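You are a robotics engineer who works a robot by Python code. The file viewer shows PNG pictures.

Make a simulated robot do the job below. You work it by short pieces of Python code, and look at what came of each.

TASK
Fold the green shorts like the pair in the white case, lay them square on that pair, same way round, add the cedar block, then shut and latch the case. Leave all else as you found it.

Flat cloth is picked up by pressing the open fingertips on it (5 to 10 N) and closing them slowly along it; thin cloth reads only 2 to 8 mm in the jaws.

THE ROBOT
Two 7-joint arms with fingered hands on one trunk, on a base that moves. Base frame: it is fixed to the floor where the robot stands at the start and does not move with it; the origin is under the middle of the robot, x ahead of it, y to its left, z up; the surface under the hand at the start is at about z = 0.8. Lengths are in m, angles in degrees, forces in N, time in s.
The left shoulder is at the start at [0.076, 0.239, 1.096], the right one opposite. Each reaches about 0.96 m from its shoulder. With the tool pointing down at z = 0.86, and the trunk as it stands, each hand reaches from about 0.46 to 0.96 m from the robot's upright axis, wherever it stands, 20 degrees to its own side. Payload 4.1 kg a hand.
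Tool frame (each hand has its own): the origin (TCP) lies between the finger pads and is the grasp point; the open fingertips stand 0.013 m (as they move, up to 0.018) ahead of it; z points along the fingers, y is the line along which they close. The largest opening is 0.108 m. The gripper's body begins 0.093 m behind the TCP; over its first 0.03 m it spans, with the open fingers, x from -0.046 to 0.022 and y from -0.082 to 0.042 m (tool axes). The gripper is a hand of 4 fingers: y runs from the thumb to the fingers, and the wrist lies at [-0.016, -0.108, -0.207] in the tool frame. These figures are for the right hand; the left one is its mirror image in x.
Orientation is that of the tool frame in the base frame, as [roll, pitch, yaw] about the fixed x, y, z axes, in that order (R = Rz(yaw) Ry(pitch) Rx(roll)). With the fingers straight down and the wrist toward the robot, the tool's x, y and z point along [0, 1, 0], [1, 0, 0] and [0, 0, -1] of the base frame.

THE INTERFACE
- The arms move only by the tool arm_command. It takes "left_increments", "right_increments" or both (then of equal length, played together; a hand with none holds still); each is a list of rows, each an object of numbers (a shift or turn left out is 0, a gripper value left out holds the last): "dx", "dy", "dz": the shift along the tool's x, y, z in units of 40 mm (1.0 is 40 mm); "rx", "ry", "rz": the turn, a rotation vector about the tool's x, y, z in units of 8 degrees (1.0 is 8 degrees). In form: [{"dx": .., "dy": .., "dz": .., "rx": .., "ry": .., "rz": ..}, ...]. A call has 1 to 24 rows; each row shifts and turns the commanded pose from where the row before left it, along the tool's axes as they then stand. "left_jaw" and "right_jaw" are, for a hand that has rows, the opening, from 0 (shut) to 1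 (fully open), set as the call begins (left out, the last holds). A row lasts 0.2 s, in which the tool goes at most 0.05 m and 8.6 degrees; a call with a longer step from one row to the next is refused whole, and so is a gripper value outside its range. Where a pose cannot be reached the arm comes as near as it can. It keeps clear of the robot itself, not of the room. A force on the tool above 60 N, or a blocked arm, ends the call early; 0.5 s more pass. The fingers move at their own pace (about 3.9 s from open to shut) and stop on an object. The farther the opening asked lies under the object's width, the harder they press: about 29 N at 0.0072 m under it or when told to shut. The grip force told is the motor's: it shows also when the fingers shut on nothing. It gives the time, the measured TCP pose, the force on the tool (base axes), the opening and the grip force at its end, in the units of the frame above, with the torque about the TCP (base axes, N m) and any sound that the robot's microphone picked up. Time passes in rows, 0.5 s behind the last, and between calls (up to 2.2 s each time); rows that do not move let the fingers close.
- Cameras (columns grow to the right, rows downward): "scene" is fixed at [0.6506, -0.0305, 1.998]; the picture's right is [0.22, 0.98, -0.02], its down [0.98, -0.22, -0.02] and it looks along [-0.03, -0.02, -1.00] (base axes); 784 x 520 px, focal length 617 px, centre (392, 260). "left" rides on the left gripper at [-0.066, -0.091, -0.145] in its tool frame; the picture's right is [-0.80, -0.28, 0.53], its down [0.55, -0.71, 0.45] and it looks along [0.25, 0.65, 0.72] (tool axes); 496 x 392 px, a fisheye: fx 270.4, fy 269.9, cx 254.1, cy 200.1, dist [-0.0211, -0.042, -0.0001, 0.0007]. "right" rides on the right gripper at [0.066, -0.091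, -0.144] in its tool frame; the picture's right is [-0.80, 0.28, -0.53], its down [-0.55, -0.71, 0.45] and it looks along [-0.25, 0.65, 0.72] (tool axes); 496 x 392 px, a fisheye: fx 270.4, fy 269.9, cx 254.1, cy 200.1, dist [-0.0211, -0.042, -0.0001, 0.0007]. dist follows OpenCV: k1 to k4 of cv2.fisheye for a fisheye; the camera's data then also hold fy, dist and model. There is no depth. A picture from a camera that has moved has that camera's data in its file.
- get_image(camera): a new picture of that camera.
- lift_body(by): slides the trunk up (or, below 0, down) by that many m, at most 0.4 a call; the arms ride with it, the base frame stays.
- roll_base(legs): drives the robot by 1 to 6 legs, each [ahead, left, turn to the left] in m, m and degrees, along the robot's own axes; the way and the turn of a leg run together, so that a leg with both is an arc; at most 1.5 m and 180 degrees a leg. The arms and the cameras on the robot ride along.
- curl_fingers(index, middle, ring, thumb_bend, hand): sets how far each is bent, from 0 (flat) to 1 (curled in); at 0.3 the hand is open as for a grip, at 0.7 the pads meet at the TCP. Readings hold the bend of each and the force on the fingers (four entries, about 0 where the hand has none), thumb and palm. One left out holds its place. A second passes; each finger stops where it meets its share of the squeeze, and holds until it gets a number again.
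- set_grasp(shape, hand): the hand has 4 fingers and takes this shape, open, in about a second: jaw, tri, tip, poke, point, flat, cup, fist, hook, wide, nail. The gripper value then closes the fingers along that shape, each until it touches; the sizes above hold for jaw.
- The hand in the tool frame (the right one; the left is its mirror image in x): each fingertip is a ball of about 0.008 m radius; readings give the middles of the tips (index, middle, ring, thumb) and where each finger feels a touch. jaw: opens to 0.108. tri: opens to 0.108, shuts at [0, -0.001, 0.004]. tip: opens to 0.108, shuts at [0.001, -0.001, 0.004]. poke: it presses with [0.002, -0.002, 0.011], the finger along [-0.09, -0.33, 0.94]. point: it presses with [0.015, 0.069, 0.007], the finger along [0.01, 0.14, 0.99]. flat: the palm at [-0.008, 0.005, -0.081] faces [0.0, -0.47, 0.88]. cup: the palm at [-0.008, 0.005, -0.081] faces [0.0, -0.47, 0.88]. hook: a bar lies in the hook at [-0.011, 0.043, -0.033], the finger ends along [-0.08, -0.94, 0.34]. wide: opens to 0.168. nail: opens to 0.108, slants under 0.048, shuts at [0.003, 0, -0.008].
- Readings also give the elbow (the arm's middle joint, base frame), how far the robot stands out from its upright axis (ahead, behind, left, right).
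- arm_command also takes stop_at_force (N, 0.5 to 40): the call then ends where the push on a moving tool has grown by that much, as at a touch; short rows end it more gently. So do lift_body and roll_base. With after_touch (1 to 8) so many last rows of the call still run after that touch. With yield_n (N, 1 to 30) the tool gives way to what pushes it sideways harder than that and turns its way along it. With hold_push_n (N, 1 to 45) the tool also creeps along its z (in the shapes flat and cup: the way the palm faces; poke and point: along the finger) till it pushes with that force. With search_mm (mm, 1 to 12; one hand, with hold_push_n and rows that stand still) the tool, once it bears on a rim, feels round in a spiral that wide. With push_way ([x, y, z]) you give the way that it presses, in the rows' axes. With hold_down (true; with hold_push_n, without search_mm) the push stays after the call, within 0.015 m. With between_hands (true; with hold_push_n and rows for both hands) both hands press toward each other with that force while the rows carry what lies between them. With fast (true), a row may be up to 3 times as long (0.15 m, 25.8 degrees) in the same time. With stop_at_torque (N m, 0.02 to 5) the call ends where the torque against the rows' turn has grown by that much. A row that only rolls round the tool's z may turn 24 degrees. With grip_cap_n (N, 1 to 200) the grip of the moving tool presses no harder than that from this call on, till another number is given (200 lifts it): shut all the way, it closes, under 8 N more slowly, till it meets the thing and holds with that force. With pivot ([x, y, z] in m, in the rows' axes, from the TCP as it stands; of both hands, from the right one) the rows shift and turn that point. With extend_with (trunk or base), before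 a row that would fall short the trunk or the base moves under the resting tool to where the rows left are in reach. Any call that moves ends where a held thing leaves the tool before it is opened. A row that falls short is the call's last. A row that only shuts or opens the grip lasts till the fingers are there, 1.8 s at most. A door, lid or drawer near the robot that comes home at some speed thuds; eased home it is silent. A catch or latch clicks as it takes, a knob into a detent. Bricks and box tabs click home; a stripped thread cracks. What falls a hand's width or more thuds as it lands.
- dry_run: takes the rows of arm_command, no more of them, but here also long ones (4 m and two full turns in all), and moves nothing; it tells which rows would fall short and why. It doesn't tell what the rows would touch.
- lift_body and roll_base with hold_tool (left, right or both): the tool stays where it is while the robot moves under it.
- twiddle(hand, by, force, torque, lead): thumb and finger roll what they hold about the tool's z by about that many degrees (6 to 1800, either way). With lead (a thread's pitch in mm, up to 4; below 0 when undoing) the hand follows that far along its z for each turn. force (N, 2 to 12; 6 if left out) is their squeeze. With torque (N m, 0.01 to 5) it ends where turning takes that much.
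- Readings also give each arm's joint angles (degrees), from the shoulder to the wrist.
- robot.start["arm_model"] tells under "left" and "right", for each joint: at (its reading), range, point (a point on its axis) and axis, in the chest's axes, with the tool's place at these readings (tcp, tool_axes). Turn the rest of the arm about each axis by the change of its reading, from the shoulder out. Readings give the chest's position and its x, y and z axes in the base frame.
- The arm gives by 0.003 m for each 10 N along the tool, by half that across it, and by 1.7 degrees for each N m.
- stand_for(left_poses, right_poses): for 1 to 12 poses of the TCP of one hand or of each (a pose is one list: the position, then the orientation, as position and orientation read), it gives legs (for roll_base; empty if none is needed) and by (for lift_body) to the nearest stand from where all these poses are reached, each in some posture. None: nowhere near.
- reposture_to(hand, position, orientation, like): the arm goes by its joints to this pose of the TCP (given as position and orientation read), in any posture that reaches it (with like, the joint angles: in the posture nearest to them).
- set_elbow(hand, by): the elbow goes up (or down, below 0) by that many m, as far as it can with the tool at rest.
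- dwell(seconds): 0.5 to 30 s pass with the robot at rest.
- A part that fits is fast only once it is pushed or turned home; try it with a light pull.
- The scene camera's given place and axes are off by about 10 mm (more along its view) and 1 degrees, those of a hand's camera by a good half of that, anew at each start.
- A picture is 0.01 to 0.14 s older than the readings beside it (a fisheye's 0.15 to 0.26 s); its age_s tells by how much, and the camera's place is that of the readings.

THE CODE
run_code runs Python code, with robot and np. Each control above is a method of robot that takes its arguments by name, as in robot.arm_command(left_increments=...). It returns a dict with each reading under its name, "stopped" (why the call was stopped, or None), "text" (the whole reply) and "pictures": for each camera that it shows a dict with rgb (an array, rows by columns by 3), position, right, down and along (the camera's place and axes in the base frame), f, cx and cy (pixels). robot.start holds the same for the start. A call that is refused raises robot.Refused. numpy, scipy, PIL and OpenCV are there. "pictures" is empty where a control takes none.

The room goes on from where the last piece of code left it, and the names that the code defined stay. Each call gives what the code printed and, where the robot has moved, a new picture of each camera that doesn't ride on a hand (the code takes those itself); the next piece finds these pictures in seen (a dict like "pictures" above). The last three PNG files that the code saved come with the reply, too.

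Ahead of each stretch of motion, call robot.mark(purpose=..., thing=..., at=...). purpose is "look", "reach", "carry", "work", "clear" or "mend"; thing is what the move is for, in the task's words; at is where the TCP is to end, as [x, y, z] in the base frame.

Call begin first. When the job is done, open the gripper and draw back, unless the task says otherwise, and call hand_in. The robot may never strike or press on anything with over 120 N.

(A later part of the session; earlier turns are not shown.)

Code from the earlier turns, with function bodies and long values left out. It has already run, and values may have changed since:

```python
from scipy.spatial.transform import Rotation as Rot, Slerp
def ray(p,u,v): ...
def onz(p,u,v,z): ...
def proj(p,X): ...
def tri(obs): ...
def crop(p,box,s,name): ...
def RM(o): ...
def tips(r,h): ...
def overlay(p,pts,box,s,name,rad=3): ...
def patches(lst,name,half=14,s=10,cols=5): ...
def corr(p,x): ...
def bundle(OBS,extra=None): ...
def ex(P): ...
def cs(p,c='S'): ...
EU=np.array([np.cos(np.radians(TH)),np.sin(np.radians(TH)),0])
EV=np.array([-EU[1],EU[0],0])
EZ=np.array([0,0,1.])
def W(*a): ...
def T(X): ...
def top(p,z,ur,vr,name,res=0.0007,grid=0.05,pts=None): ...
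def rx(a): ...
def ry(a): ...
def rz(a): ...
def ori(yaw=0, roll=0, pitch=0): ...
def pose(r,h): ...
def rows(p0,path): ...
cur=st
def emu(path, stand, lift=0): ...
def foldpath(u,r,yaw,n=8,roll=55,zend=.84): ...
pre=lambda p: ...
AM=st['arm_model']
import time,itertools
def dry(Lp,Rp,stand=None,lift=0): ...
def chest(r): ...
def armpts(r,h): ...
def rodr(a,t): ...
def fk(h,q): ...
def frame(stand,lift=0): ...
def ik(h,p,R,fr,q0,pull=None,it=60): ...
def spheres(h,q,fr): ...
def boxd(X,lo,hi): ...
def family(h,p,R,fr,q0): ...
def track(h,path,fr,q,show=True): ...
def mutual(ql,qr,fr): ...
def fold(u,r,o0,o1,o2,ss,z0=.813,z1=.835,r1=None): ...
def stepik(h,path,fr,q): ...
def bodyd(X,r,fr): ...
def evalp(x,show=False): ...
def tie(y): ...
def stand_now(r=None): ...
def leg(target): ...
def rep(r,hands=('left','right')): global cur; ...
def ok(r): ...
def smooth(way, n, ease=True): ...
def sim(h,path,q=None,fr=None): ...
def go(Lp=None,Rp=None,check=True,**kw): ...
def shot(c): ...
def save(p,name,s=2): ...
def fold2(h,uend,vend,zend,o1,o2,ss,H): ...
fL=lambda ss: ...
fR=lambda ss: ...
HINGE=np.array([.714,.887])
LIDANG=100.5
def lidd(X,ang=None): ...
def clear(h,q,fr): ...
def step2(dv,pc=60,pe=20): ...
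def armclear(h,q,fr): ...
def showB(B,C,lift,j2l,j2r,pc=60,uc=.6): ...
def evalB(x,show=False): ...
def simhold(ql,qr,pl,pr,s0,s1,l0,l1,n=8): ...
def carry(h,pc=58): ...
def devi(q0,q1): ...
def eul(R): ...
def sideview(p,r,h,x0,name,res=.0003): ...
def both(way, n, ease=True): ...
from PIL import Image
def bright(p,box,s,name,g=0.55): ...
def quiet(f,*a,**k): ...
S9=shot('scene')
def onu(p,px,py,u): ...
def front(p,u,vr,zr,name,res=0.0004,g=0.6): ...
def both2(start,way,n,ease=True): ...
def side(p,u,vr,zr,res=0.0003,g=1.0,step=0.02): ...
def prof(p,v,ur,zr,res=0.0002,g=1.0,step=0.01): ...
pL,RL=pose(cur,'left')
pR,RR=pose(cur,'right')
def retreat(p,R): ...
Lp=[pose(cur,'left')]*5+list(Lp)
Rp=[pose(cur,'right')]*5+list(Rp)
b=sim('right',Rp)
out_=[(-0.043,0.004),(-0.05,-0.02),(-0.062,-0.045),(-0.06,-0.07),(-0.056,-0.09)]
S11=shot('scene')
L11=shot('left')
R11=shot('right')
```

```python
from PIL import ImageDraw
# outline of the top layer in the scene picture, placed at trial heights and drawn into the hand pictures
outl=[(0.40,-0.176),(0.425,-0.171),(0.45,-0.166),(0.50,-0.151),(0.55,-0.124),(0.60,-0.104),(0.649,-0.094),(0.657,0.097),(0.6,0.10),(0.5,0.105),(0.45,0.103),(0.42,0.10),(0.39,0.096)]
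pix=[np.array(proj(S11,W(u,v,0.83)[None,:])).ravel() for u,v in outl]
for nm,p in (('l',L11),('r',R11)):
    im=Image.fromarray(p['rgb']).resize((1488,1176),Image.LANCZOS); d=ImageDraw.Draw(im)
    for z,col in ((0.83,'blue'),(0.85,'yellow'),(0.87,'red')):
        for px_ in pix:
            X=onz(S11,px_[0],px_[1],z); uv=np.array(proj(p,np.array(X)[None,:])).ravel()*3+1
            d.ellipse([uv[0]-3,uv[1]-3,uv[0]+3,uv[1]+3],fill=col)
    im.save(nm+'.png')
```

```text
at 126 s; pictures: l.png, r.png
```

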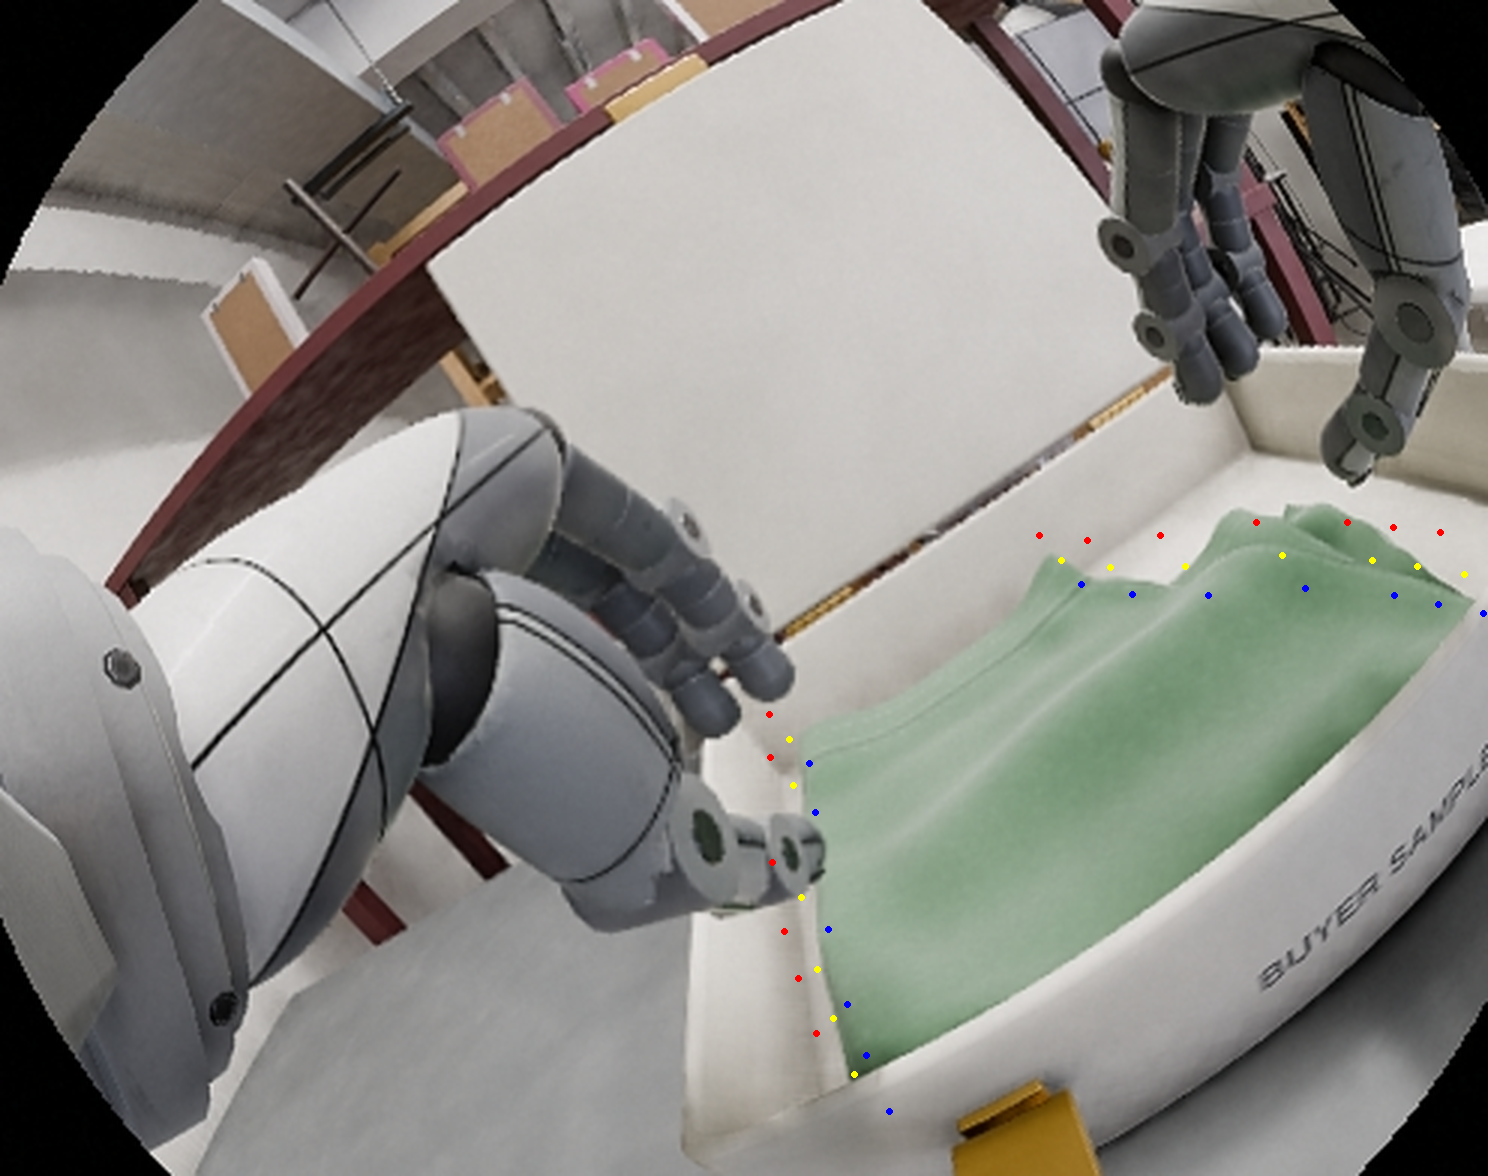

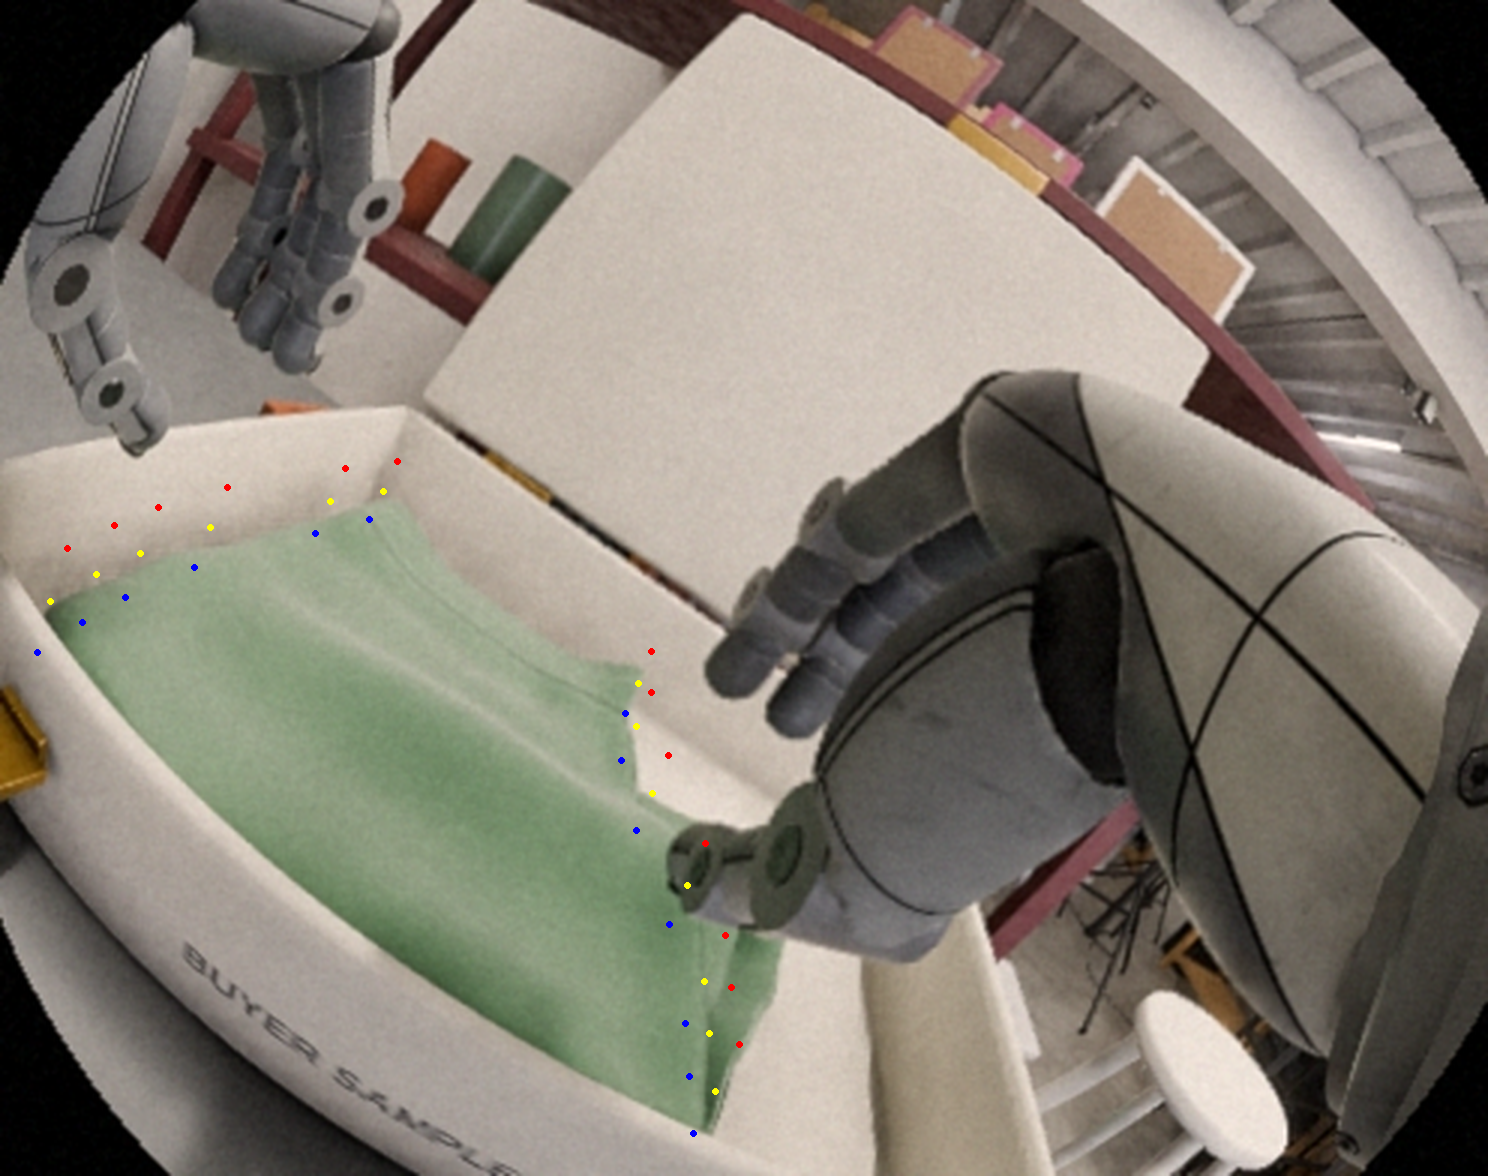

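```python
def rot(ax,deg): return Rot.from_rotvec(np.radians(deg)*np.array(ax,float)).as_matrix()
BTm=np.stack([EU,EV,EZ],1)
print(np.round(BTm.T@ori(0,0,0),2), np.round(BTm.T@ori(20,0,30),2))
Rd=BTm.T@ori(0,0,0)
def lidframe(th):
    t=np.radians(th); return np.array([-np.cos(t),0,np.sin(t)]),np.array([np.sin(t),0,np.cos(t)])
def lidpose(th,a,tilt,rad=0.376,nrm=0.010,v=-0.076):
    # a: hand leaning in from the left about the lid's normal; tilt: extra pitch against the lid
    er,en=lidframe(th); pitch=90-th+tilt
    Rt=rot([0,1,0],-pitch)@rot([1,0,0],-a)@Rd
    X=np.array([HINGE[0],v,HINGE[1]])+rad*er+nrm*en
    return W(*X),BTm@Rt
p,R=lidpose(100.5,30,10); print(T(p),np.round(BTm.T@R,2))
p,R=lidpose(0,20,-20); print(T(p),np.round(BTm.T@R,2))
RNG={h:np.array(AM[h]['range']) for h in ('left','right')}
print(RNG['right'])
def runp(h,path,q,fr,lid=None):
    out=[];em=0
    for p,R in path:
        res=ik(h,p,R,fr,q,it=20); q=res[0]; em=max(em,res[1]); out.append(q)
    return out,em
print(ik('right',*pose(cur,'right'),chest(cur),np.array(cur['right_joint angles'])))
```

```text
[[-0.  1.  0.]
 [ 1. -0.  0.]
 [ 0.  0. -1.]] [[-0.34  0.81  0.47]
 [ 0.94  0.3   0.17]
 [ 0.    0.5  -0.87]]
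[ 0.7924 -0.076   1.2549] [[-0.    1.   -0.01]
 [ 0.87  0.   -0.5 ]
 [-0.5  -0.01 -0.87]]
[ 0.338 -0.076  0.897] [[ 0.32  0.34  0.88]
 [ 0.94  0.   -0.34]
 [-0.12  0.94 -0.32]]
[[ -66.  170.]
 [ -23.  147.]
 [-147.  147.]
 [   2.  144.]
 [-164.  164.]
 [-115.  115.]
 [-172.  172.]]
(array([ 15.1342,  63.033 , -34.2882, 119.657 ,   3.7959, -29.1   ,
        61.6397]), np.float64(3.5884502168477005e-05))
at 126 s; pictures: none, as the robot has not moved
```

```python
def tcp_of(h,q,fr):
    p,R=fk(h,q)[:2]; return fr[0]+fr[1].T@p if False else None
c0,A0=chest(cur); pf,Rf=fk('right',np.array(cur['right_joint angles']))[:2]
print(c0+A0@pf, c0+A0.T@pf, pose(cur,'right')[0])
def tcp_of(h,q,fr):
    p,R=fk(h,q)[:2]; return fr[0]+fr[1]@p, fr[1]@R
def latchpose(v,ang,yaw,pitch,r=0.05,off=0.012):
    # ang: latch angle above horizontal (90 = shut); ball centre under/in front of the plate
    t=np.radians(ang); d=np.array([-np.cos(t),0,np.sin(t)]); n=np.array([-np.sin(t),0,-np.cos(t)])
    X=np.array([0.346,v,0.848])+r*d+off*n
    return W(*X),ori(yaw,0,pitch)
def seqR(x,fr,q0):
    u0,v0,ps,lift,py,a0,a1,t1,ly,lp=x
    s={}
    s['pick']=smooth([tcp_of('right',q0,fr),(W(0.68,0.19,0.97),ori(-8,0,12)),(W(0.76,0.232,0.87),ori(-13,0,0)),(W(0.762,0.232,0.816),ori(-13,0,0))],8,False)
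    s['place']=smooth([s['pick'][-1],(W(0.74,0.235,0.89),ori(-13,0,0)),(W(0.64,0.15,0.94),ori(-25,0,0)),(W(0.625,-0.1,0.93),ori(py,0,0)),(W(0.645,-0.185,0.825),ori(py,0,0))],9,False)
    g=lidpose(100.5,a0,6)
    s['up']=smooth([s['place'][-1],(W(0.63,-0.16,0.95),ori(py,0,5)),(W(0.66,-0.06,1.2),ori(py/2,-10,15)),(g[0]+W(-0.03,0.02,0.05),g[1]),g],9,False)
    s['arc']=[lidpose(100.5*(1-f),a0+(a1-a0)*f,6+(t1-6)*f) for f in np.linspace(0,1,9)[1:]]
    s['lat1']=list(smooth([s['arc'][-1],(W(0.26,-0.15,0.89),ori(ly,0,lp)),latchpose(-0.205,10,ly,lp)],4,False))+[latchpose(-0.205,an,ly,lp+10*an/90) for an in (45,90)]
    s['lat2']=list(smooth([s['lat1'][-1],(W(0.25,-0.07,0.88),ori(ly,0,lp)),latchpose(0.053,10,ly,lp)],5,False))+[latchpose(0.053,an,ly,lp+10*an/90) for an in (45,90)]
    return s
def trunkd(h,q,fr):
    P_,r_=spheres(h,q,fr); Pb=P_@BTm.T; Pc=(Pb-fr[0])@fr[1]
    return float((boxd(Pc[3:],(-0.14,-0.15,-1),(0.14,0.15,0.12))-r_[3:]).min())
def evalR(x,show=False):
    global LIDANG
    fr=frame(x[:3],x[3]); q=np.array(cur['right_joint angles']); cost=0
    for k,path in seqR(x,fr,q).items():
        LIDANG=100.5 if k in('pick','place','up') else 170
        qs,em=runp('right',path,q,fr); q=qs[-1]; Q=np.array(qs)
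        lim=np.minimum(Q-RNG['right'][:,0],RNG['right'][:,1]-Q).min(0)
        cl=[clear('right',q_,fr) for q_ in qs]; cl={n:min(c[n] for c in cl) for n in cl[0]}
        td=min(trunkd('right',q_,fr) for q_ in qs); ac=min(np.min(armclear('right',q_,fr)) for q_ in qs)
        cost+=em*300+np.maximum(0,np.array([15,15,15,12,15,20,15])-lim).sum()*0.1+max(0,32-Q[:,3].min())*0.1+max(0,0.06-cl['stand'])*40+max(0,0.05-td)*40+max(0,0.04-ac)*40
        if show: print(k,'err %.4f'%em,'lim',np.round(lim),'q',np.round(q),'el',np.round(spheres('right',q,fr)[0][4],2),{n:round(float(c),3) for n,c in cl.items()},'trunk %.3f arm %.3f'%(td,ac))
    LIDANG=100.5
    return cost
t0=time.time()
print(evalR([0.03,0.42,-15,0.18,-65,40,20,-25,-20,58],True),time.time()-t0)
```

```text
[ 0.3614 -0.1917  0.9576] [0.6007 0.3354 0.9624] [ 0.3644 -0.1921  0.9547]
pick err 0.0001 lim [ 90.  35.  85.  20. 143.  37. 106.] q [ 52.  12. -62.  63.  19. -62.  65.] el [0.35 0.08 1.06] {'wall': 0.516, 'table': 0.048, 'case': 0.056, 'lid': 0.031, 'stand': -0.022} trunk 0.139 arm 0.080
place err 0.0002 lim [104.  39.  88.  36. 144.  16.  85.] q [ 39.  38. -43.  68.  17. -75.  84.] el [ 0.25 -0.08  1.06] {'wall': 0.512, 'table': 0.057, 'case': -0.031, 'lid': 0.028, 'stand': 0.01} trunk 0.154 arm 0.060
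up err 0.0002 lim [ 83.  61.  88.  33. 122.  14.  88.] q [ 85.  38. -59.  65.  40. -85.   9.] el [ 0.39 -0.03  1.31] {'wall': 0.628, 'table': 0.13, 'case': 0.042, 'lid': 0.036, 'stand': -0.058} trunk 0.219 arm 0.120
arc err 0.0225 lim [33. 65. 95.  0. 48. 23. 22.] q [ -28.   52.  -20.  103. -116.  -49.  150.] el [-0.17 -0.07  1.06] {'wall': 0.624, 'table': 0.059, 'case': 0.048, 'lid': 0.395, 'stand': -0.058} trunk 0.186 arm 0.120
lat1 err 0.0102 lim [ 27.  80. 120.  40.  50.  55.   0.] q [ -21.   65.  -26.   88. -109.  -60.  172.] el [-0.13 -0.14  1.11] {'wall': 0.623, 'table': 0.053, 'case': 0.052, 'lid': 0.406, 'stand': -0.019} trunk 0.208 arm 0.130
lat2 err 0.0001 lim [ 29.  66. 110.  34.  51.  54.   7.] q [ -26.   43.  -36.  110. -113.  -58.  136.] el [-0.16 -0.02  1.01] {'wall': 0.623, 'table': 0.053, 'case': 0.003, 'lid': 0.406, 'stand': -0.014} trunk 0.046 arm 0.100
35.564997576709644 0.08447694778442383
at 126 s; pictures: none, as the robot has not moved
```

```python
allp={}
for k,v_ in list(globals().items()):
    if isinstance(v_,dict) and 'rgb' in v_ and 'along' in v_: allp[k]=v_
for k,v_ in robot.start['pictures'].items(): allp['start_'+k]=v_
for k,p in allp.items():
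    if p['rgb'].shape[1]>500: continue
    s=[]
    for X in ((0.23,-0.35,1.0),(0.23,-0.35,1.3),(0.23,-0.35,1.6),(0.3,-0.1,1.3),(0.3,-0.1,1.5)):
        d=W(*X)-np.array(p['position']); ang=np.degrees(np.arccos(d@np.array(p['along'])/np.linalg.norm(d))); s.append(round(ang))
    if min(s)<80: print(k,np.round(T(np.array(p['position'])),2),s)
print(robot.start['text'][:1500])
```

```text
t: 0.0
left_position: [0.529, 0.4183, 0.9372]
left_orientation: [-179.9, 0.1, 90.0]
left_ft_force: [0.0, 0.0, 0.0]
left_ft_torque: [0.0, 0.0, 0.0]
left_finger_gap: 0.1076
left_finger_force: 0.2
left_shape: jaw
left_bend: [0.3, 0.3, 0.3, 0.3]
left_finger forces: [0.0, 0.0, 0.0, 0.1, 0.0, 0.1]
left_fingertips: [[-0.0087, 0.0608, 0.0043], [0.0099, 0.0617, 0.0039], [0.0278, 0.0615, 0.0002], [0.007, -0.0605, 0.0027]]
left_joint angles: [15.1, 67.5, 3.5, 134.0, 59.3, -91.8, 42.6]
left_elbow: [0.169, 0.589, 0.967]
right_position: [0.6023, -0.0734, 1.0162]
right_orientation: [-179.9, 0.0, 90.0]
right_ft_force: [0.0, 0.0, 0.0]
right_ft_torque: [0.0, 0.0, 0.0]
right_finger_gap: 0.1079
right_finger_force: 0.0
right_shape: jaw
right_bend: [0.3, 0.3, 0.3, 0.3]
right_finger forces: [0.0, 0.0, 0.1, 0.1, 0.1, 0.1]
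right_fingertips: [[0.0091, 0.0607, 0.0039], [-0.0103, 0.0614, 0.0032], [-0.0285, 0.0617, -0.0002], [-0.0068, -0.0614, 0.0024]]
right_joint angles: [81.0, 46.8, -47.1, 105.4, -118.9, 99.9, -114.3]
right_elbow: [0.435, -0.405, 1.131]
trunk travel left (down, up): [-0.602, 0.338]
robot x, y, heading: [-0.0023, 0.0017, 0.3]
stands out: [0.68, 0.29, 0.67, 0.48]
chest position: [0.0041, 0.0013, 1.0948]
chest axes: [[1.0, 0.0, -0.0037], [0.0, 1.0, -0.0012], [0.0037, 0.0012, 1.0]]
at 126 s; pictures: none, as the robot has not moved
```

```python
pts_=[]
top(S9,0.28,(-0.12,0.20),(-0.5,0.8),'t.png',res=0.001,grid=0.05)
top(S9,0.02,(-0.25,0.55),(-0.9,0.3),'t0.png',res=0.001,grid=0.05)
print(stand_now())
```

```text
(-0.16483884107965455, 0.304661265131484, -12.05)
at 126 s; pictures: t.png, t0.png
```

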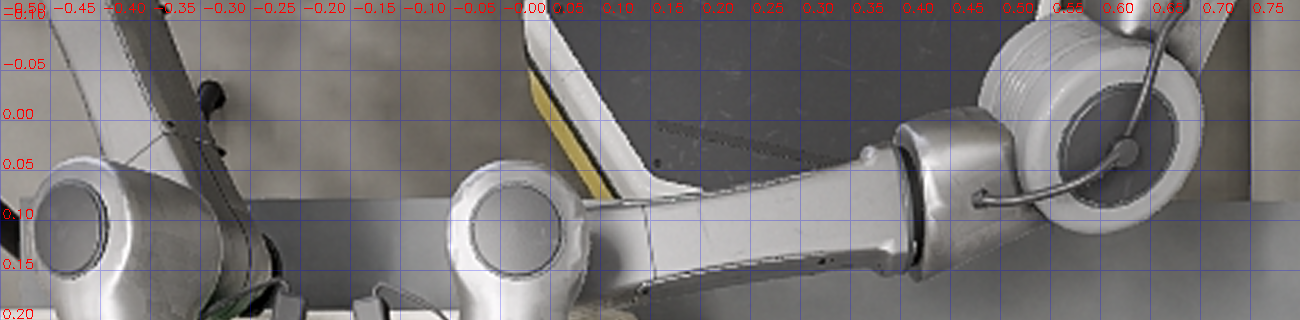

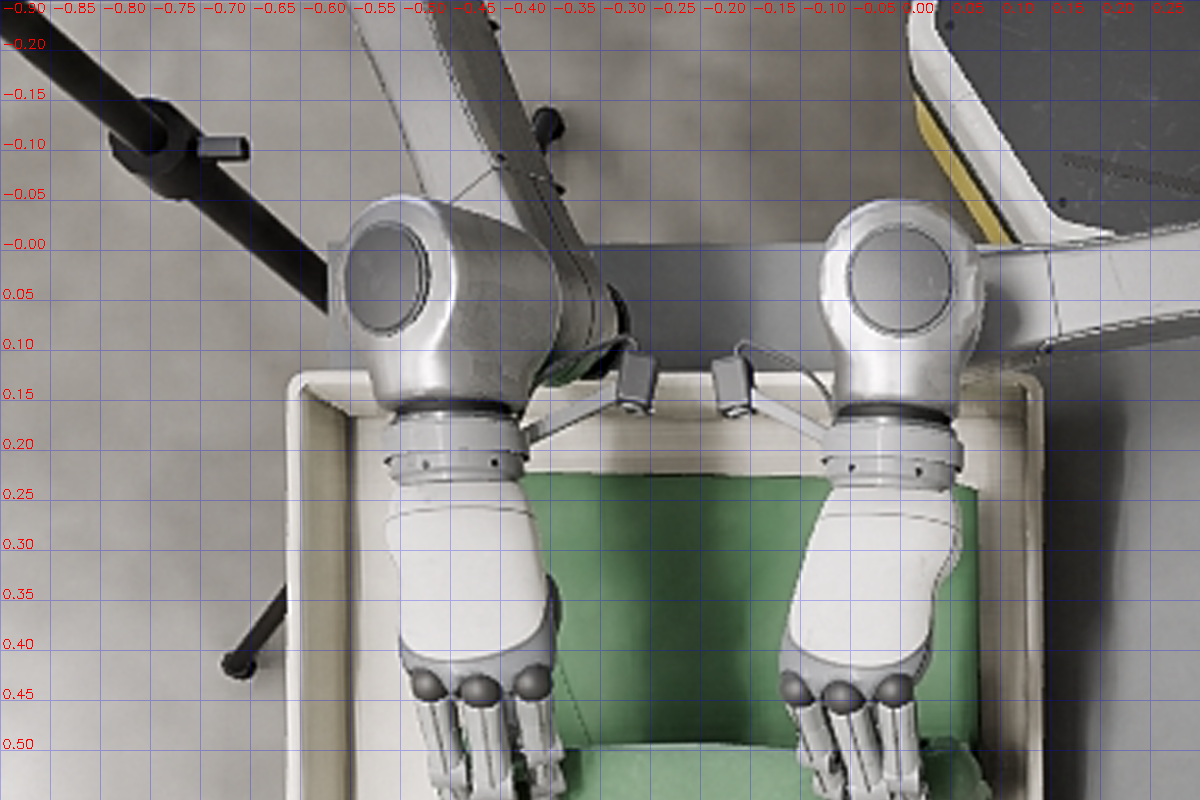

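```python
def seqL(x,fr,q0):
    u0,v0,ps,lift,py,a0,a1,t1,pv=x
    s={}
    s['pick']=smooth([tcp_of('left',q0,fr),(W(0.68,0.19,0.95),ori(-11,0,12)),(W(0.76,0.232,0.87),ori(-13,0,0)),(W(0.762,0.232,0.816),ori(-13,0,0))],8,False)
    s['place']=smooth([s['pick'][-1],(W(0.74,0.235,0.89),ori(-13,0,0)),(W(0.64,0.15,0.94),ori(-25,0,0)),(W(0.63,-0.1,0.93),ori(py,0,0)),(W(0.648,pv,0.825),ori(py,0,0))],9,False)
    g=lidpose(100.5,a0,6)
    s['up']=smooth([s['place'][-1],(W(0.63,pv+0.02,0.95),ori(py,0,5)),(W(0.66,-0.06,1.2),ori(py/2,-20,15)),(g[0]+W(-0.02,0.035,0.04),g[1]),g],9,False)
    s['arc']=[lidpose(100.5*(1-f),a0+(a1-a0)*f,6+(t1-6)*f) for f in np.linspace(0,1,11)[1:]]
    s['press']=smooth([s['arc'][-1],(W(0.32,-0.03,0.96),ori(-50,0,50)),(W(0.42,-0.06,0.92),ori(-55,0,25))],5,False)
    return s
def evalL(x,show=False):
    global LIDANG
    fr=frame(x[:3],x[3]); q=np.array(cur['left_joint angles']); cost=0
    for k,path in seqL(x,fr,q).items():
        LIDANG=100.5 if k in('pick','place','up') else 170
        qs,em=runp('left',path,q,fr); q=qs[-1]; Q=np.array(qs)
        lim=np.minimum(Q-RNG['left'][:,0],RNG['left'][:,1]-Q).min(0)
        cl=[clear('left',q_,fr) for q_ in qs]; cl={n:min(c[n] for c in cl) for n in cl[0]}
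        td=min(trunkd('left',q_,fr) for q_ in qs); ac=min(np.min(armclear('left',q_,fr)) for q_ in qs)
        cost+=em*300+np.maximum(0,np.array([15,10,15,12,15,15,15])-lim).sum()*0.1+max(0,36-Q[:,3].min())*0.1+max(0,0.02-cl['stand'])*40+max(0,0.04-td)*40+max(0,0.04-ac)*40+max(0,0.1-cl['wall'])*40
        if show: print(k,'err %.4f'%em,'lim',np.round(lim),'q',np.round(q),'el',np.round(spheres('left',q,fr)[0][4],2),{n:round(float(c),3) for n,c in cl.items()},'trunk %.3f arm %.3f'%(td,ac))
    LIDANG=100.5
    return cost
for x in ([-0.04,0.22,-20,0.06,-65,50,45,-25,-0.17],[-0.04,0.18,-20,0.112,-65,50,50,-30,-0.17],[-0.06,0.18,-28,0.06,-65,50,50,-30,-0.17]):
    print(x,evalL(x,True))
```

```text
pick err 0.0002 lim [103.  32.  88.  22. 138.  14. 102.] q [ 38.  33. -27.  90.  23. -79.  41.] el [0.41 0.48 0.92] {'wall': 0.288, 'table': 0.009, 'case': 0.007, 'lid': 0.05, 'stand': 0.118} trunk 0.104 arm 0.010
place err 0.0001 lim [103.  25. 102.  30. 118.  13. 128.] q [ 67.   2. -45.  51.  46. -59.   6.] el [0.42 0.21 1.01] {'wall': 0.281, 'table': 0.057, 'case': -0.031, 'lid': 0.013, 'stand': 0.161} trunk 0.146 arm 0.070
up err 0.0002 lim [ 84.  30. 105.  45. 121.  26. 101.] q [ 86.  12.  -8.  56.  32. -78.  71.] el [0.47 0.24 1.17] {'wall': 0.388, 'table': 0.129, 'case': 0.041, 'lid': 0.009, 'stand': 0.124} trunk 0.155 arm 0.090
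arc err 0.0002 lim [92. 27. 58. 17. 88. 17. 58.] q [ 33.  12. -89. 101. -76. -83. 114.] el [0.33 0.37 0.84] {'wall': 0.383, 'table': -0.04, 'case': -0.006, 'lid': 0.265, 'stand': -0.016} trunk 0.042 arm -0.040
press err 0.0001 lim [100.  40.  59.   9.  98.  29.  77.] q [ 49.  25. -70. 127.   1. -78.  65.] el [0.44 0.4  0.94] {'wall': 0.383, 'table': -0.017, 'case': 0.043, 'lid': 0.274, 'stand': 0.135} trunk 0.025 arm -0.020
[-0.04, 0.22, -20, 0.06, -65, 50, 45, -25, -0.17] 9.581853462948263
pick err 0.0002 lim [ 97.  34.  86.  20. 137.  17. 101.] q [ 34.  38. -32.  88.  25. -70.  44.] el [0.4  0.49 0.97] {'wall': 0.276, 'table': 0.048, 'case': 0.029, 'lid': 0.049, 'stand': 0.079} trunk 0.103 arm 0.030
place err 0.0001 lim [101.  30.  96.  28. 117.  24. 124.] q [ 61.   7. -51.  58.  47. -55.   8.] el [0.43 0.22 1.03] {'wall': 0.269, 'table': 0.057, 'case': -0.031, 'lid': 0.013, 'stand': 0.162} trunk 0.147 arm 0.090
up err 0.0001 lim [ 94.  36.  98.  37. 119.  28.  98.] q [ 76.  17. -12.  69.  35. -79.  74.] el [0.49 0.25 1.16] {'wall': 0.427, 'table': 0.129, 'case': 0.041, 'lid': 0.009, 'stand': 0.126} trunk 0.159 arm 0.110
arc err 0.0002 lim [88. 34. 64. 11. 79. 20. 46.] q [ 22.  19. -83. 101. -85. -71. 126.] el [0.29 0.41 0.87] {'wall': 0.387, 'table': -0.024, 'case': -0.008, 'lid': 0.273, 'stand': -0.01} trunk 0.034 arm -0.020
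press err 0.0002 lim [88. 47. 63.  9. 89. 39. 68.] q [ 40.  30. -72. 128.  -6. -71.  64.] el [0.41 0.41 0.96] {'wall': 0.35, 'table': 0.007, 'case': 0.044, 'lid': 0.274, 'stand': 0.135} trunk 0.014 arm 0.010
[-0.04, 0.18, -20, 0.112, -65, 50, 50, -30, -0.17] 7.1178308235293555
pick err 0.0002 lim [ 93.  34.  87.  12. 135.  12. 103.] q [ 28.  43. -18.  95.  27. -77.  39.] el [0.4  0.47 0.93] {'wall': 0.293, 'table': 0.0, 'case': -0.024, 'lid': 0.051, 'stand': 0.1} trunk 0.105 arm -0.030
place err 0.0002 lim [ 95.  40. 106.  24. 116.  16. 127.] q [ 56.  17. -41.  70.  44. -66.  10.] el [0.44 0.22 0.98] {'wall': 0.286, 'table': 0.057, 'case': -0.031, 'lid': 0.013, 'stand': 0.161} trunk 0.167 arm 0.050
up err 0.0001 lim [ 92.  44. 109.  36. 120.  21. 101.] q [ 77.  25.  -5.  69.  34. -86.  71.] el [0.49 0.22 1.14] {'wall': 0.452, 'table': 0.117, 'case': 0.041, 'lid': 0.009, 'stand': 0.125} trunk 0.177 arm 0.070
arc err 0.0002 lim [88. 39. 68.  5. 84. 13. 55.] q [ 22.  25. -79. 112. -80. -75. 117.] el [0.32 0.39 0.83] {'wall': 0.4, 'table': -0.044, 'case': -0.008, 'lid': 0.238, 'stand': -0.01} trunk 0.050 arm -0.040
press err 0.0009 lim [89. 52. 67.  0. 94. 30. 75.] q [ 40.  38. -63. 137.  -0. -78.  64.] el [0.43 0.4  0.93] {'wall': 0.379, 'table': -0.025, 'case': 0.044, 'lid': 0.274, 'stand': 0.135} trunk 0.023 arm -0.020
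[-0.06, 0.18, -28, 0.06, -65, 50, 50, -30, -0.17] 13.268214390512021
at 126 s; pictures: none, as the robot has not moved
```

```python
def lidpose(th,a,tilt,rad=0.3745,v=-0.07,dn=0.0):
    # thumb ball on the tab's inner face at radius rad; a: lean from the left; tilt: about the tool's x
    er,en=lidframe(th)
    Rt=rot([0,1,0],-(90-th))@rot([1,0,0],-a)@rot([0,1,0],-tilt)@Rd
    c=abs(Rt[:,1]@en); half=0.012/c
    ball=np.array([HINGE[0],v,HINGE[1]])+rad*er+(-0.002+dn)*en
    X=ball+half*Rt[:,1]-0.003*Rt[:,2]
    return W(*X),BTm@Rt
p,R=lidpose(0,50,-45); print(T(p),np.round(BTm.T@R,2)); print(np.round(BTm.T@ori(-50,0,45),2))
def seqL(x,fr,q0):
    u0,v0,ps,lift,py,a0,a1,t1,pv=x
    s={}
    s['pick']=smooth([tcp_of('left',q0,fr),(W(0.68,0.19,0.95),ori(-11,0,12)),(W(0.76,0.232,0.87),ori(-13,0,0)),(W(0.762,0.232,0.816),ori(-13,0,0))],8,False)
    s['place']=smooth([s['pick'][-1],(W(0.74,0.235,0.89),ori(-13,0,0)),(W(0.63,0.15,0.94),ori(-25,0,0)),(W(0.62,-0.1,0.93),ori(py,0,0)),(W(0.648,pv,0.825),ori(py,0,0))],9,False)
    g=lidpose(100.5,a0,15)
    s['up']=smooth([s['place'][-1],(W(0.63,pv+0.02,0.95),ori(py,0,5)),(W(0.66,-0.06,1.2),ori(py/2,-20,15)),(g[0]+W(-0.02,0.035,0.04),g[1]),g],9,False)
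    s['arc']=[lidpose(100.5*(1-f),a0+(a1-a0)*f,15+(t1-15)*f) for f in np.linspace(0,1,11)[1:]]
    s['press']=smooth([s['arc'][-1],(W(0.325,-0.04,0.95),ori(-50,0,42)),(W(0.44,-0.07,0.92),ori(-55,0,30))],5,False)
    return s
for x in ([-0.06,0.2,-20,0.112,-65,50,50,-45,-0.17],[-0.07,0.17,-20,0.112,-65,45,45,-45,-0.17],[-0.06,0.17,-20,0.17,-65,45,45,-45,-0.17],[-0.08,0.17,-28,0.112,-65,45,45,-45,-0.17]):
    print(x,evalL(x,True))
```

```text
[ 0.3458 -0.0776  0.8991] [[ 0.77  0.45  0.45]
 [ 0.64 -0.54 -0.54]
 [-0.    0.71 -0.71]]
[[ 0.77  0.45  0.45]
 [ 0.64 -0.54 -0.54]
 [ 0.    0.71 -0.71]]
pick err 0.0002 lim [ 99.  34.  87.  24. 137.  18. 100.] q [ 38.  36. -34.  82.  25. -68.  43.] el [0.39 0.48 0.98] {'wall': 0.277, 'table': 0.048, 'case': 0.037, 'lid': 0.049, 'stand': 0.083} trunk 0.104 arm 0.030
place err 0.0002 lim [104.  26.  96.  31. 112.  24. 124.] q [ 66.   3. -51.  44.  52. -51.   2.] el [0.4  0.2  1.06] {'wall': 0.271, 'table': 0.057, 'case': -0.031, 'lid': 0.013, 'stand': 0.153} trunk 0.146 arm 0.100
up err 0.0002 lim [ 93.  33.  98.  44. 117.  30.  89.] q [ 77.  15. -16.  67.  22. -77.  83.] el [0.46 0.25 1.16] {'wall': 0.408, 'table': 0.13, 'case': 0.042, 'lid': 0.011, 'stand': 0.125} trunk 0.159 arm 0.120
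arc err 0.0002 lim [ 91.  36.  71.  11. 118.  28.  89.] q [ 25.  19. -76. 116. -46. -61.  74.] el [0.29 0.42 0.88] {'wall': 0.38, 'table': 0.012, 'case': 0.033, 'lid': 0.297, 'stand': 0.01} trunk 0.081 arm 0.010
press err 0.0001 lim [ 91.  43.  70.  13. 122.  41. 106.] q [ 38.  26. -66. 119.  -9. -62.  60.] el [0.37 0.42 0.94] {'wall': 0.373, 'table': 0.014, 'case': 0.057, 'lid': 0.257, 'stand': 0.148} trunk 0.050 arm 0.010
[-0.06, 0.2, -20, 0.112, -65, 50, 50, -45, -0.17] 3.529562031663772
pick err 0.0002 lim [ 98.  34.  87.  22. 134.  18. 101.] q [ 37.  39. -33.  82.  28. -66.  41.] el [0.38 0.47 0.99] {'wall': 0.283, 'table': 0.048, 'case': 0.032, 'lid': 0.049, 'stand': 0.077} trunk 0.105 arm 0.030
place err 0.0001 lim [103.  30.  96.  31. 112.  27. 125.] q [ 63.   7. -51.  51.  52. -53.   3.] el [0.4  0.2  1.05] {'wall': 0.278, 'table': 0.057, 'case': -0.031, 'lid': 0.013, 'stand': 0.153} trunk 0.152 arm 0.100
up err 0.0001 lim [ 92.  37.  99.  41. 115.  28.  93.] q [ 78.  19. -18.  66.  27. -80.  79.] el [0.46 0.24 1.18] {'wall': 0.438, 'table': 0.129, 'case': 0.041, 'lid': 0.016, 'stand': 0.125} trunk 0.165 arm 0.120
arc err 0.0001 lim [ 93.  40.  67.   8. 116.  23.  91.] q [ 27.  23. -80. 118. -48. -69.  79.] el [0.3  0.4  0.89] {'wall': 0.393, 'table': 0.024, 'case': 0.034, 'lid': 0.298, 'stand': -0.004} trunk 0.077 arm 0.020
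press err 0.0002 lim [ 94.  49.  67.  10. 121.  41. 100.] q [ 41.  34. -71. 122.  -9. -60.  68.] el [0.39 0.43 0.98] {'wall': 0.365, 'table': 0.032, 'case': 0.059, 'lid': 0.258, 'stand': 0.148} trunk 0.052 arm 0.030
[-0.07, 0.17, -20, 0.112, -65, 45, 45, -45, -0.17] 3.459889267243083
pick err 0.0002 lim [ 95.  34.  86.  22. 137.  18. 100.] q [ 35.  38. -39.  78.  26. -58.  45.] el [0.38 0.47 1.03] {'wall': 0.276, 'table': 0.048, 'case': 0.067, 'lid': 0.049, 'stand': 0.023} trunk 0.104 arm 0.070
place err 0.0002 lim [ 99.  28.  90.  32. 110.  34. 122.] q [ 62.   5. -57.  45.  54. -45.   1.] el [0.4  0.19 1.1 ] {'wall': 0.27, 'table': 0.057, 'case': -0.031, 'lid': 0.013, 'stand': 0.154} trunk 0.143 arm 0.100
up err 0.0002 lim [ 99.  37.  93.  39. 116.  30.  89.] q [ 71.  19. -21.  73.  25. -78.  83.] el [0.47 0.26 1.19] {'wall': 0.429, 'table': 0.129, 'case': 0.041, 'lid': 0.016, 'stand': 0.126} trunk 0.159 arm 0.150
arc err 0.0001 lim [ 87.  42.  67.  10. 108.  28.  87.] q [ 21.  22. -80. 110. -56. -62.  85.] el [0.27 0.41 0.93] {'wall': 0.38, 'table': 0.056, 'case': 0.034, 'lid': 0.321, 'stand': -0.004} trunk 0.063 arm 0.030
press err 0.0001 lim [ 87.  49.  67.  17. 113.  50.  95.] q [ 36.  33. -74. 116. -17. -54.  71.] el [0.37 0.43 1.01] {'wall': 0.348, 'table': 0.073, 'case': 0.06, 'lid': 0.257, 'stand': 0.148} trunk 0.044 arm 0.060
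[-0.06, 0.17, -20, 0.17, -65, 45, 45, -45, -0.17] 1.7680714766314871
pick err 0.0001 lim [ 90.  35.  86.  15. 134.  16. 101.] q [ 28.  47. -27.  86.  30. -66.  43.] el [0.39 0.48 0.99] {'wall': 0.279, 'table': 0.047, 'case': 0.016, 'lid': 0.051, 'stand': 0.076} trunk 0.105 arm 0.000
place err 0.0001 lim [ 94.  42. 100.  26. 114.  28. 123.] q [ 57.  19. -47.  63.  49. -56.   8.] el [0.43 0.22 1.03] {'wall': 0.272, 'table': 0.057, 'case': -0.031, 'lid': 0.013, 'stand': 0.154} trunk 0.169 arm 0.080
up err 0.0001 lim [ 98.  47. 102.  36. 117.  25.  92.] q [ 72.  28. -16.  74.  28. -84.  80.] el [0.48 0.24 1.16] {'wall': 0.448, 'table': 0.129, 'case': 0.041, 'lid': 0.016, 'stand': 0.125} trunk 0.183 arm 0.110
arc err 0.0001 lim [ 90.  49.  71.   3. 114.  20.  89.] q [ 24.  29. -76. 122. -50. -72.  80.] el [0.31 0.4  0.89] {'wall': 0.398, 'table': 0.029, 'case': 0.034, 'lid': 0.281, 'stand': -0.004} trunk 0.078 arm 0.030
press err 0.0002 lim [ 90.  55.  70.   6. 119.  39.  99.] q [ 36.  43. -67. 127. -11. -61.  71.] el [0.4  0.43 0.98] {'wall': 0.367, 'table': 0.037, 'case': 0.059, 'lid': 0.258, 'stand': 0.148} trunk 0.052 arm 0.040
[-0.08, 0.17, -28, 0.112, -65, 45, 45, -45, -0.17] 4.692908488239476
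at 126 s; pictures: none, as the robot has not moved
```

```python
ST=(-0.065,0.19,-20.0)
frN=frame(ST,0.112); frC=chest(cur)
def back_to_now(p,R): 
    return frC[0]+frC[1]@(frN[1].T@(p-frN[0])), frC[1]@frN[1].T@R
park=(W(0.235,-0.18,0.885),ori(0,0,58))
pk=back_to_now(*park); print(T(pk[0]),np.round(BTm.T@pk[1],2))
Rp=smooth([pose(cur,'right'),(W(0.30,-0.08,0.945),ori(8,0,47)),pk],9)
qs=sim('right',Rp)
for q in qs[::2]: print(np.round(q),np.round(spheres('right',q,frC)[0][4],2),{k:round(float(v),3) for k,v in clear('right',q,frC).items()},round(trunkd('right',q,frC),3))
qpk=qs[-1]
print('after step',np.round(spheres('right',qpk,frN)[0],2),clear('right',qpk,frN))
print(dry(None,Rp))
# left hand held still while the base steps
q=np.array(cur['left_joint angles']); s0=np.array(stand_now())
for f in np.linspace(0,1,6):
    fr=frame(s0+(np.array(ST)-s0)*f,0.112); q,e=ik('left',*pose(cur,'left'),fr,q)
    print(np.round(q),round(e,4),np.round(spheres('left',q,fr)[0][4],2),{k:round(float(v),3) for k,v in clear('left',q,fr).items()},round(trunkd('left',q,fr),3),mutual(q,qpk,fr))
```

```text
[ 0.178  -0.0214  0.8838] [[-0.14  0.53  0.84]
 [ 0.99  0.07  0.12]
 [ 0.    0.85 -0.53]]
sim right end q [-36.  21. -12. 126. -34.  12.  47.] elbow [-0.38 -0.01  0.9 ] err 0.0 {'wall': 0.74, 'table': 0.14, 'case': 0.09, 'lid': 0.344, 'stand': 0.007}
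[ 11.  62. -31. 122.  -0. -28.  62.] [-0.14 -0.28  1.02] {'wall': 0.745, 'table': 0.178, 'case': 0.09, 'lid': 0.344, 'stand': 0.007} 0.277
[ -3.  55. -23. 127. -13. -24.  62.] [-0.2  -0.25  0.97] {'wall': 0.744, 'table': 0.167, 'case': 0.096, 'lid': 0.402, 'stand': 0.03} 0.238
[-18.  43. -17. 130. -25. -14.  58.] [-0.28 -0.18  0.93] {'wall': 0.742, 'table': 0.152, 'case': 0.127, 'lid': 0.467, 'stand': 0.035} 0.183
[-30.  30. -13. 129. -32.   0.  53.] [-0.35 -0.08  0.91] {'wall': 0.741, 'table': 0.141, 'case': 0.131, 'lid': 0.52, 'stand': 0.038} 0.132
[-36.  21. -12. 126. -34.  12.  47.] [-0.38 -0.01  0.9 ] {'wall': 0.74, 'table': 0.141, 'case': 0.137, 'lid': 0.551, 'stand': 0.04} 0.099
after step [[-0.09 -0.06  1.21]
 [-0.15 -0.07  1.13]
 [-0.2  -0.08  1.06]
 [-0.26 -0.09  0.98]
 [-0.32 -0.1   0.9 ]
 [-0.32 -0.14  0.91]
 [-0.31 -0.08  0.9 ]
 [-0.22 -0.12  0.87]
 [-0.16 -0.13  0.86]
 [-0.1  -0.14  0.86]
 [-0.05 -0.15  0.86]
 [ 0.01 -0.16  0.86]
 [ 0.   -0.2   0.9 ]
 [ 0.06 -0.2   0.91]
 [ 0.06 -0.11  0.88]
 [ 0.13 -0.19  0.92]
 [ 0.18 -0.19  0.93]] {'wall': 0.852, 'table': 0.11, 'case': 0.136, 'lid': 0.497, 'stand': -0.058}
{'every': ''}
[ 43.   1. -66.  98. -32. -96.  77.] 0.0 [0.21 0.42 0.93] {'wall': 0.28, 'table': 0.076, 'case': 0.091, 'lid': 0.324, 'stand': 0.139} 0.083 0.078
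[ 40.   4. -66. 105. -34. -99.  75.] 0.0 [0.23 0.41 0.92] {'wall': 0.306, 'table': 0.058, 'case': 0.091, 'lid': 0.324, 'stand': 0.139} 0.083 0.098
[  37.    7.  -67.  111.  -36. -103.   74.] 0.0 [0.24 0.4  0.91] {'wall': 0.332, 'table': 0.043, 'case': 0.091, 'lid': 0.324, 'stand': 0.139} 0.084 0.112
[  34.   10.  -68.  117.  -39. -106.   73.] 0.0 [0.26 0.39 0.9 ] {'wall': 0.359, 'table': 0.031, 'case': 0.091, 'lid': 0.324, 'stand': 0.139} 0.086 0.131
[  31.   13.  -70.  123.  -42. -110.   72.] 0.0 [0.28 0.38 0.89] {'wall': 0.386, 'table': 0.023, 'case': 0.091, 'lid': 0.324, 'stand': 0.139} 0.09 0.152
[  29.   15.  -72.  128.  -45. -113.   71.] 0.0 [0.29 0.37 0.88] {'wall': 0.412, 'table': 0.017, 'case': 0.091, 'lid': 0.324, 'stand': 0.139} 0.071 0.176
at 126 s; pictures: scene
```

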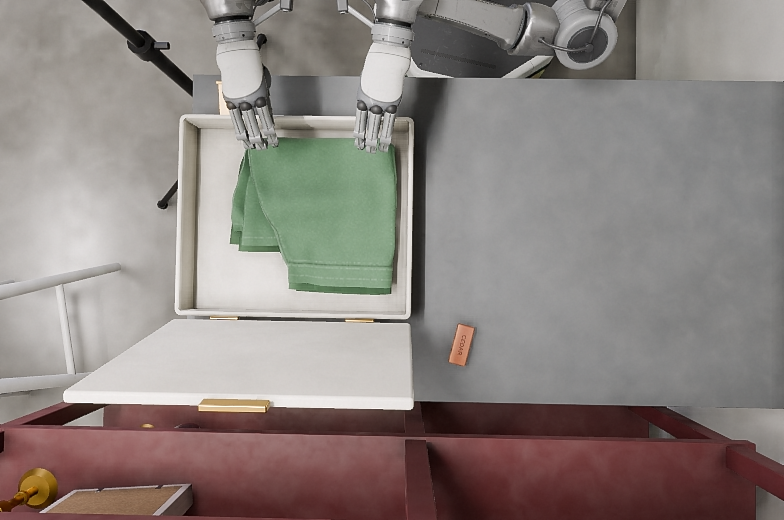

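```python
park=(W(0.24,-0.175,0.895),ori(0,0,55))
Rp=smooth([pose(cur,'right'),(W(0.305,-0.14,0.95),ori(5,0,45)),park],11)
hov=(W(0.69,0.225,0.95),ori(-13,0,10))
hk=back_to_now(*hov); print(T(hk[0]))
Lp=smooth([pose(cur,'left'),hk],11)
qsR=sim('right',Rp); qsL=sim('left',Lp)
for q in qsR[::2]: print(np.round(q),np.round(spheres('right',q,frC)[0][4],2),{k:round(float(v),3) for k,v in clear('right',q,frC).items()},round(trunkd('right',q,frC),3))
q=qsR[-1]
for f in np.linspace(0,1,6):
    fr=frame(s0+(np.array(ST)-s0)*f,0.112); q,e=ik('right',*park,fr,q)
    print(np.round(q),round(e,4),np.round(spheres('right',q,fr)[0][4],2),{k:round(float(v),3) for k,v in clear('right',q,fr).items()},round(trunkd('right',q,fr),3),'| L',{k:round(float(v),3) for k,v in clear('left',qsL[-1],fr).items()})
print(max(np.linalg.norm(Lp[i+1][0]-Lp[i][0]) for i in range(len(Lp)-1)))
```

```text
[0.5738 0.4417 0.949 ]
sim right end q [-24.  33.  -2. 117. -23.   5.  53.] elbow [-0.32 -0.12  0.9 ] err 0.0 {'wall': 0.742, 'table': 0.118, 'case': 0.09, 'lid': 0.337, 'stand': 0.004}
sim left end q [ 33.  43. -29. 112.  20. -83.  51.] elbow [0.22 0.69 0.99] err 0.0 {'wall': 0.082, 'table': 0.067, 'case': 0.092, 'lid': 0.256, 'stand': 0.149}
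[ 12.  63. -32. 121.   2. -28.  62.] [-0.13 -0.29  1.03] {'wall': 0.745, 'table': 0.179, 'case': 0.091, 'lid': 0.337, 'stand': 0.004} 0.279
[  3.  61. -26. 123.  -5. -26.  63.] [-0.17 -0.28  1.01] {'wall': 0.744, 'table': 0.176, 'case': 0.091, 'lid': 0.372, 'stand': 0.017} 0.278
[ -7.  57. -18. 125. -11. -20.  62.] [-0.23 -0.25  0.99] {'wall': 0.743, 'table': 0.17, 'case': 0.103, 'lid': 0.414, 'stand': 0.032} 0.263
[-16.  49. -10. 124. -18. -13.  60.] [-0.28 -0.21  0.96] {'wall': 0.742, 'table': 0.157, 'case': 0.118, 'lid': 0.451, 'stand': 0.034} 0.245
[-22.  39.  -5. 120. -21.  -3.  56.] [-0.31 -0.15  0.92] {'wall': 0.742, 'table': 0.133, 'case': 0.126, 'lid': 0.476, 'stand': 0.036} 0.209
[-24.  33.  -2. 117. -23.   5.  53.] [-0.32 -0.12  0.9 ] {'wall': 0.742, 'table': 0.118, 'case': 0.133, 'lid': 0.491, 'stand': 0.037} 0.183
[-25.  33.  -1. 117. -23.   5.  53.] 0.0 [-0.32 -0.11  0.91] {'wall': 0.74, 'table': 0.118, 'case': 0.133, 'lid': 0.491, 'stand': 0.035} 0.182 | L {'wall': 0.08, 'table': 0.122, 'case': 0.292, 'lid': 0.32, 'stand': 0.424}
[-27.  31.  -4. 120. -24.   4.  52.] 0.0 [-0.32 -0.12  0.9 ] {'wall': 0.763, 'table': 0.118, 'case': 0.133, 'lid': 0.491, 'stand': 0.009} 0.174 | L {'wall': 0.114, 'table': 0.119, 'case': 0.261, 'lid': 0.271, 'stand': 0.394}
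[-28.  30.  -6. 123. -26.   3.  51.] 0.0 [-0.32 -0.12  0.9 ] {'wall': 0.786, 'table': 0.118, 'case': 0.133, 'lid': 0.491, 'stand': -0.016} 0.166 | L {'wall': 0.149, 'table': 0.119, 'case': 0.231, 'lid': 0.221, 'stand': 0.365}
[-30.  28.  -9. 126. -29.   3.  50.] 0.0 [-0.32 -0.12  0.9 ] {'wall': 0.808, 'table': 0.118, 'case': 0.133, 'lid': 0.491, 'stand': -0.04} 0.155 | L {'wall': 0.184, 'table': 0.119, 'case': 0.194, 'lid': 0.172, 'stand': 0.337}
[-33.  27. -12. 128. -31.   3.  49.] 0.0 [-0.32 -0.13  0.91] {'wall': 0.831, 'table': 0.118, 'case': 0.133, 'lid': 0.491, 'stand': -0.055} 0.126 | L {'wall': 0.219, 'table': 0.119, 'case': 0.159, 'lid': 0.123, 'stand': 0.311}
[-35.  26. -15. 130. -33.   3.  47.] 0.0 [-0.32 -0.12  0.91] {'wall': 0.853, 'table': 0.118, 'case': 0.133, 'lid': 0.491, 'stand': -0.058} 0.096 | L {'wall': 0.255, 'table': 0.119, 'case': 0.129, 'lid': 0.075, 'stand': 0.29}
0.05028026593756338
at 126 s; pictures: none, as the robot has not moved
```

```python
ST=(-0.06,0.21,-20.0); frN=frame(ST,0.112)
hov=(W(0.63,0.15,0.955),ori(-16,0,16))
hk=back_to_now(*hov); print(T(hk[0]))
Lp=smooth([pose(cur,'left'),hk],11)
qsL=sim('left',Lp); qsR=sim('right',Rp)
print(min(mutual(a,b,frC) for a,b in zip(qsL,qsR)))
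robot.mark(purpose='reach',thing='cedar block',at=[float(x) for x in Lp[-1][0]])
r=go(Lp,Rp,left_jaw=0.92)
S12=shot('scene');L12=shot('left');R12=shot('right')
top(S12,0.83,(0.33,0.73),(-0.30,0.15),'t.png',res=0.0004)
save(L12,'l.png');save(R12,'r.png')
```

```text
[0.5223 0.3387 0.9538]
sim left end q [ 34.  34. -38. 118.   6. -88.  57.] elbow [0.23 0.64 0.96] err 0.0 {'wall': 0.14, 'table': 0.068, 'case': 0.092, 'lid': 0.258, 'stand': 0.146}
sim right end q [-24.  33.  -2. 117. -23.   5.  53.] elbow [-0.32 -0.12  0.9 ] err 0.0 {'wall': 0.742, 'table': 0.118, 'case': 0.09, 'lid': 0.337, 'stand': 0.004}
0.06
t 129.5 stopped: None stand [ -0.165   0.305 -12.05 ] chest z 1.2077
left [0.5217 0.3386 0.9534] q [34.6, 34.0, -38.5, 118.8, 5.8, -89.1, 58.0] elbow [0.23 0.64 0.96] F [ 2.7  0.1 -3.3] gap 0.1001 grip 0.1 [0.1, 0.0, 0.0, 0.1, 0.0, 0.0] {'wall': 0.138, 'table': 0.095, 'case': 0.216, 'lid': 0.275, 'stand': 0.322}
right [ 0.2401 -0.1738  0.8956] q [-24.4, 32.8, -1.4, 117.4, -21.9, 4.4, 52.4] elbow [-0.32 -0.11  0.91] F [ 0.8  0.3 -2. ] gap 0.0296 grip 0.1 [0.0, 0.0, 0.0, 0.0, 0.1, 0.0] {'wall': 0.74, 'table': 0.121, 'case': 0.136, 'lid': 0.494, 'stand': 0.039}
  > left joints allow a turn about the tool's z of: [260.0, -80.0]
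  > right joints allow a turn about the tool's z of: [80.0, -250.0]
  > stops so far: 1
at 130 s; pictures: scene, t.png, l.png, r.png
```

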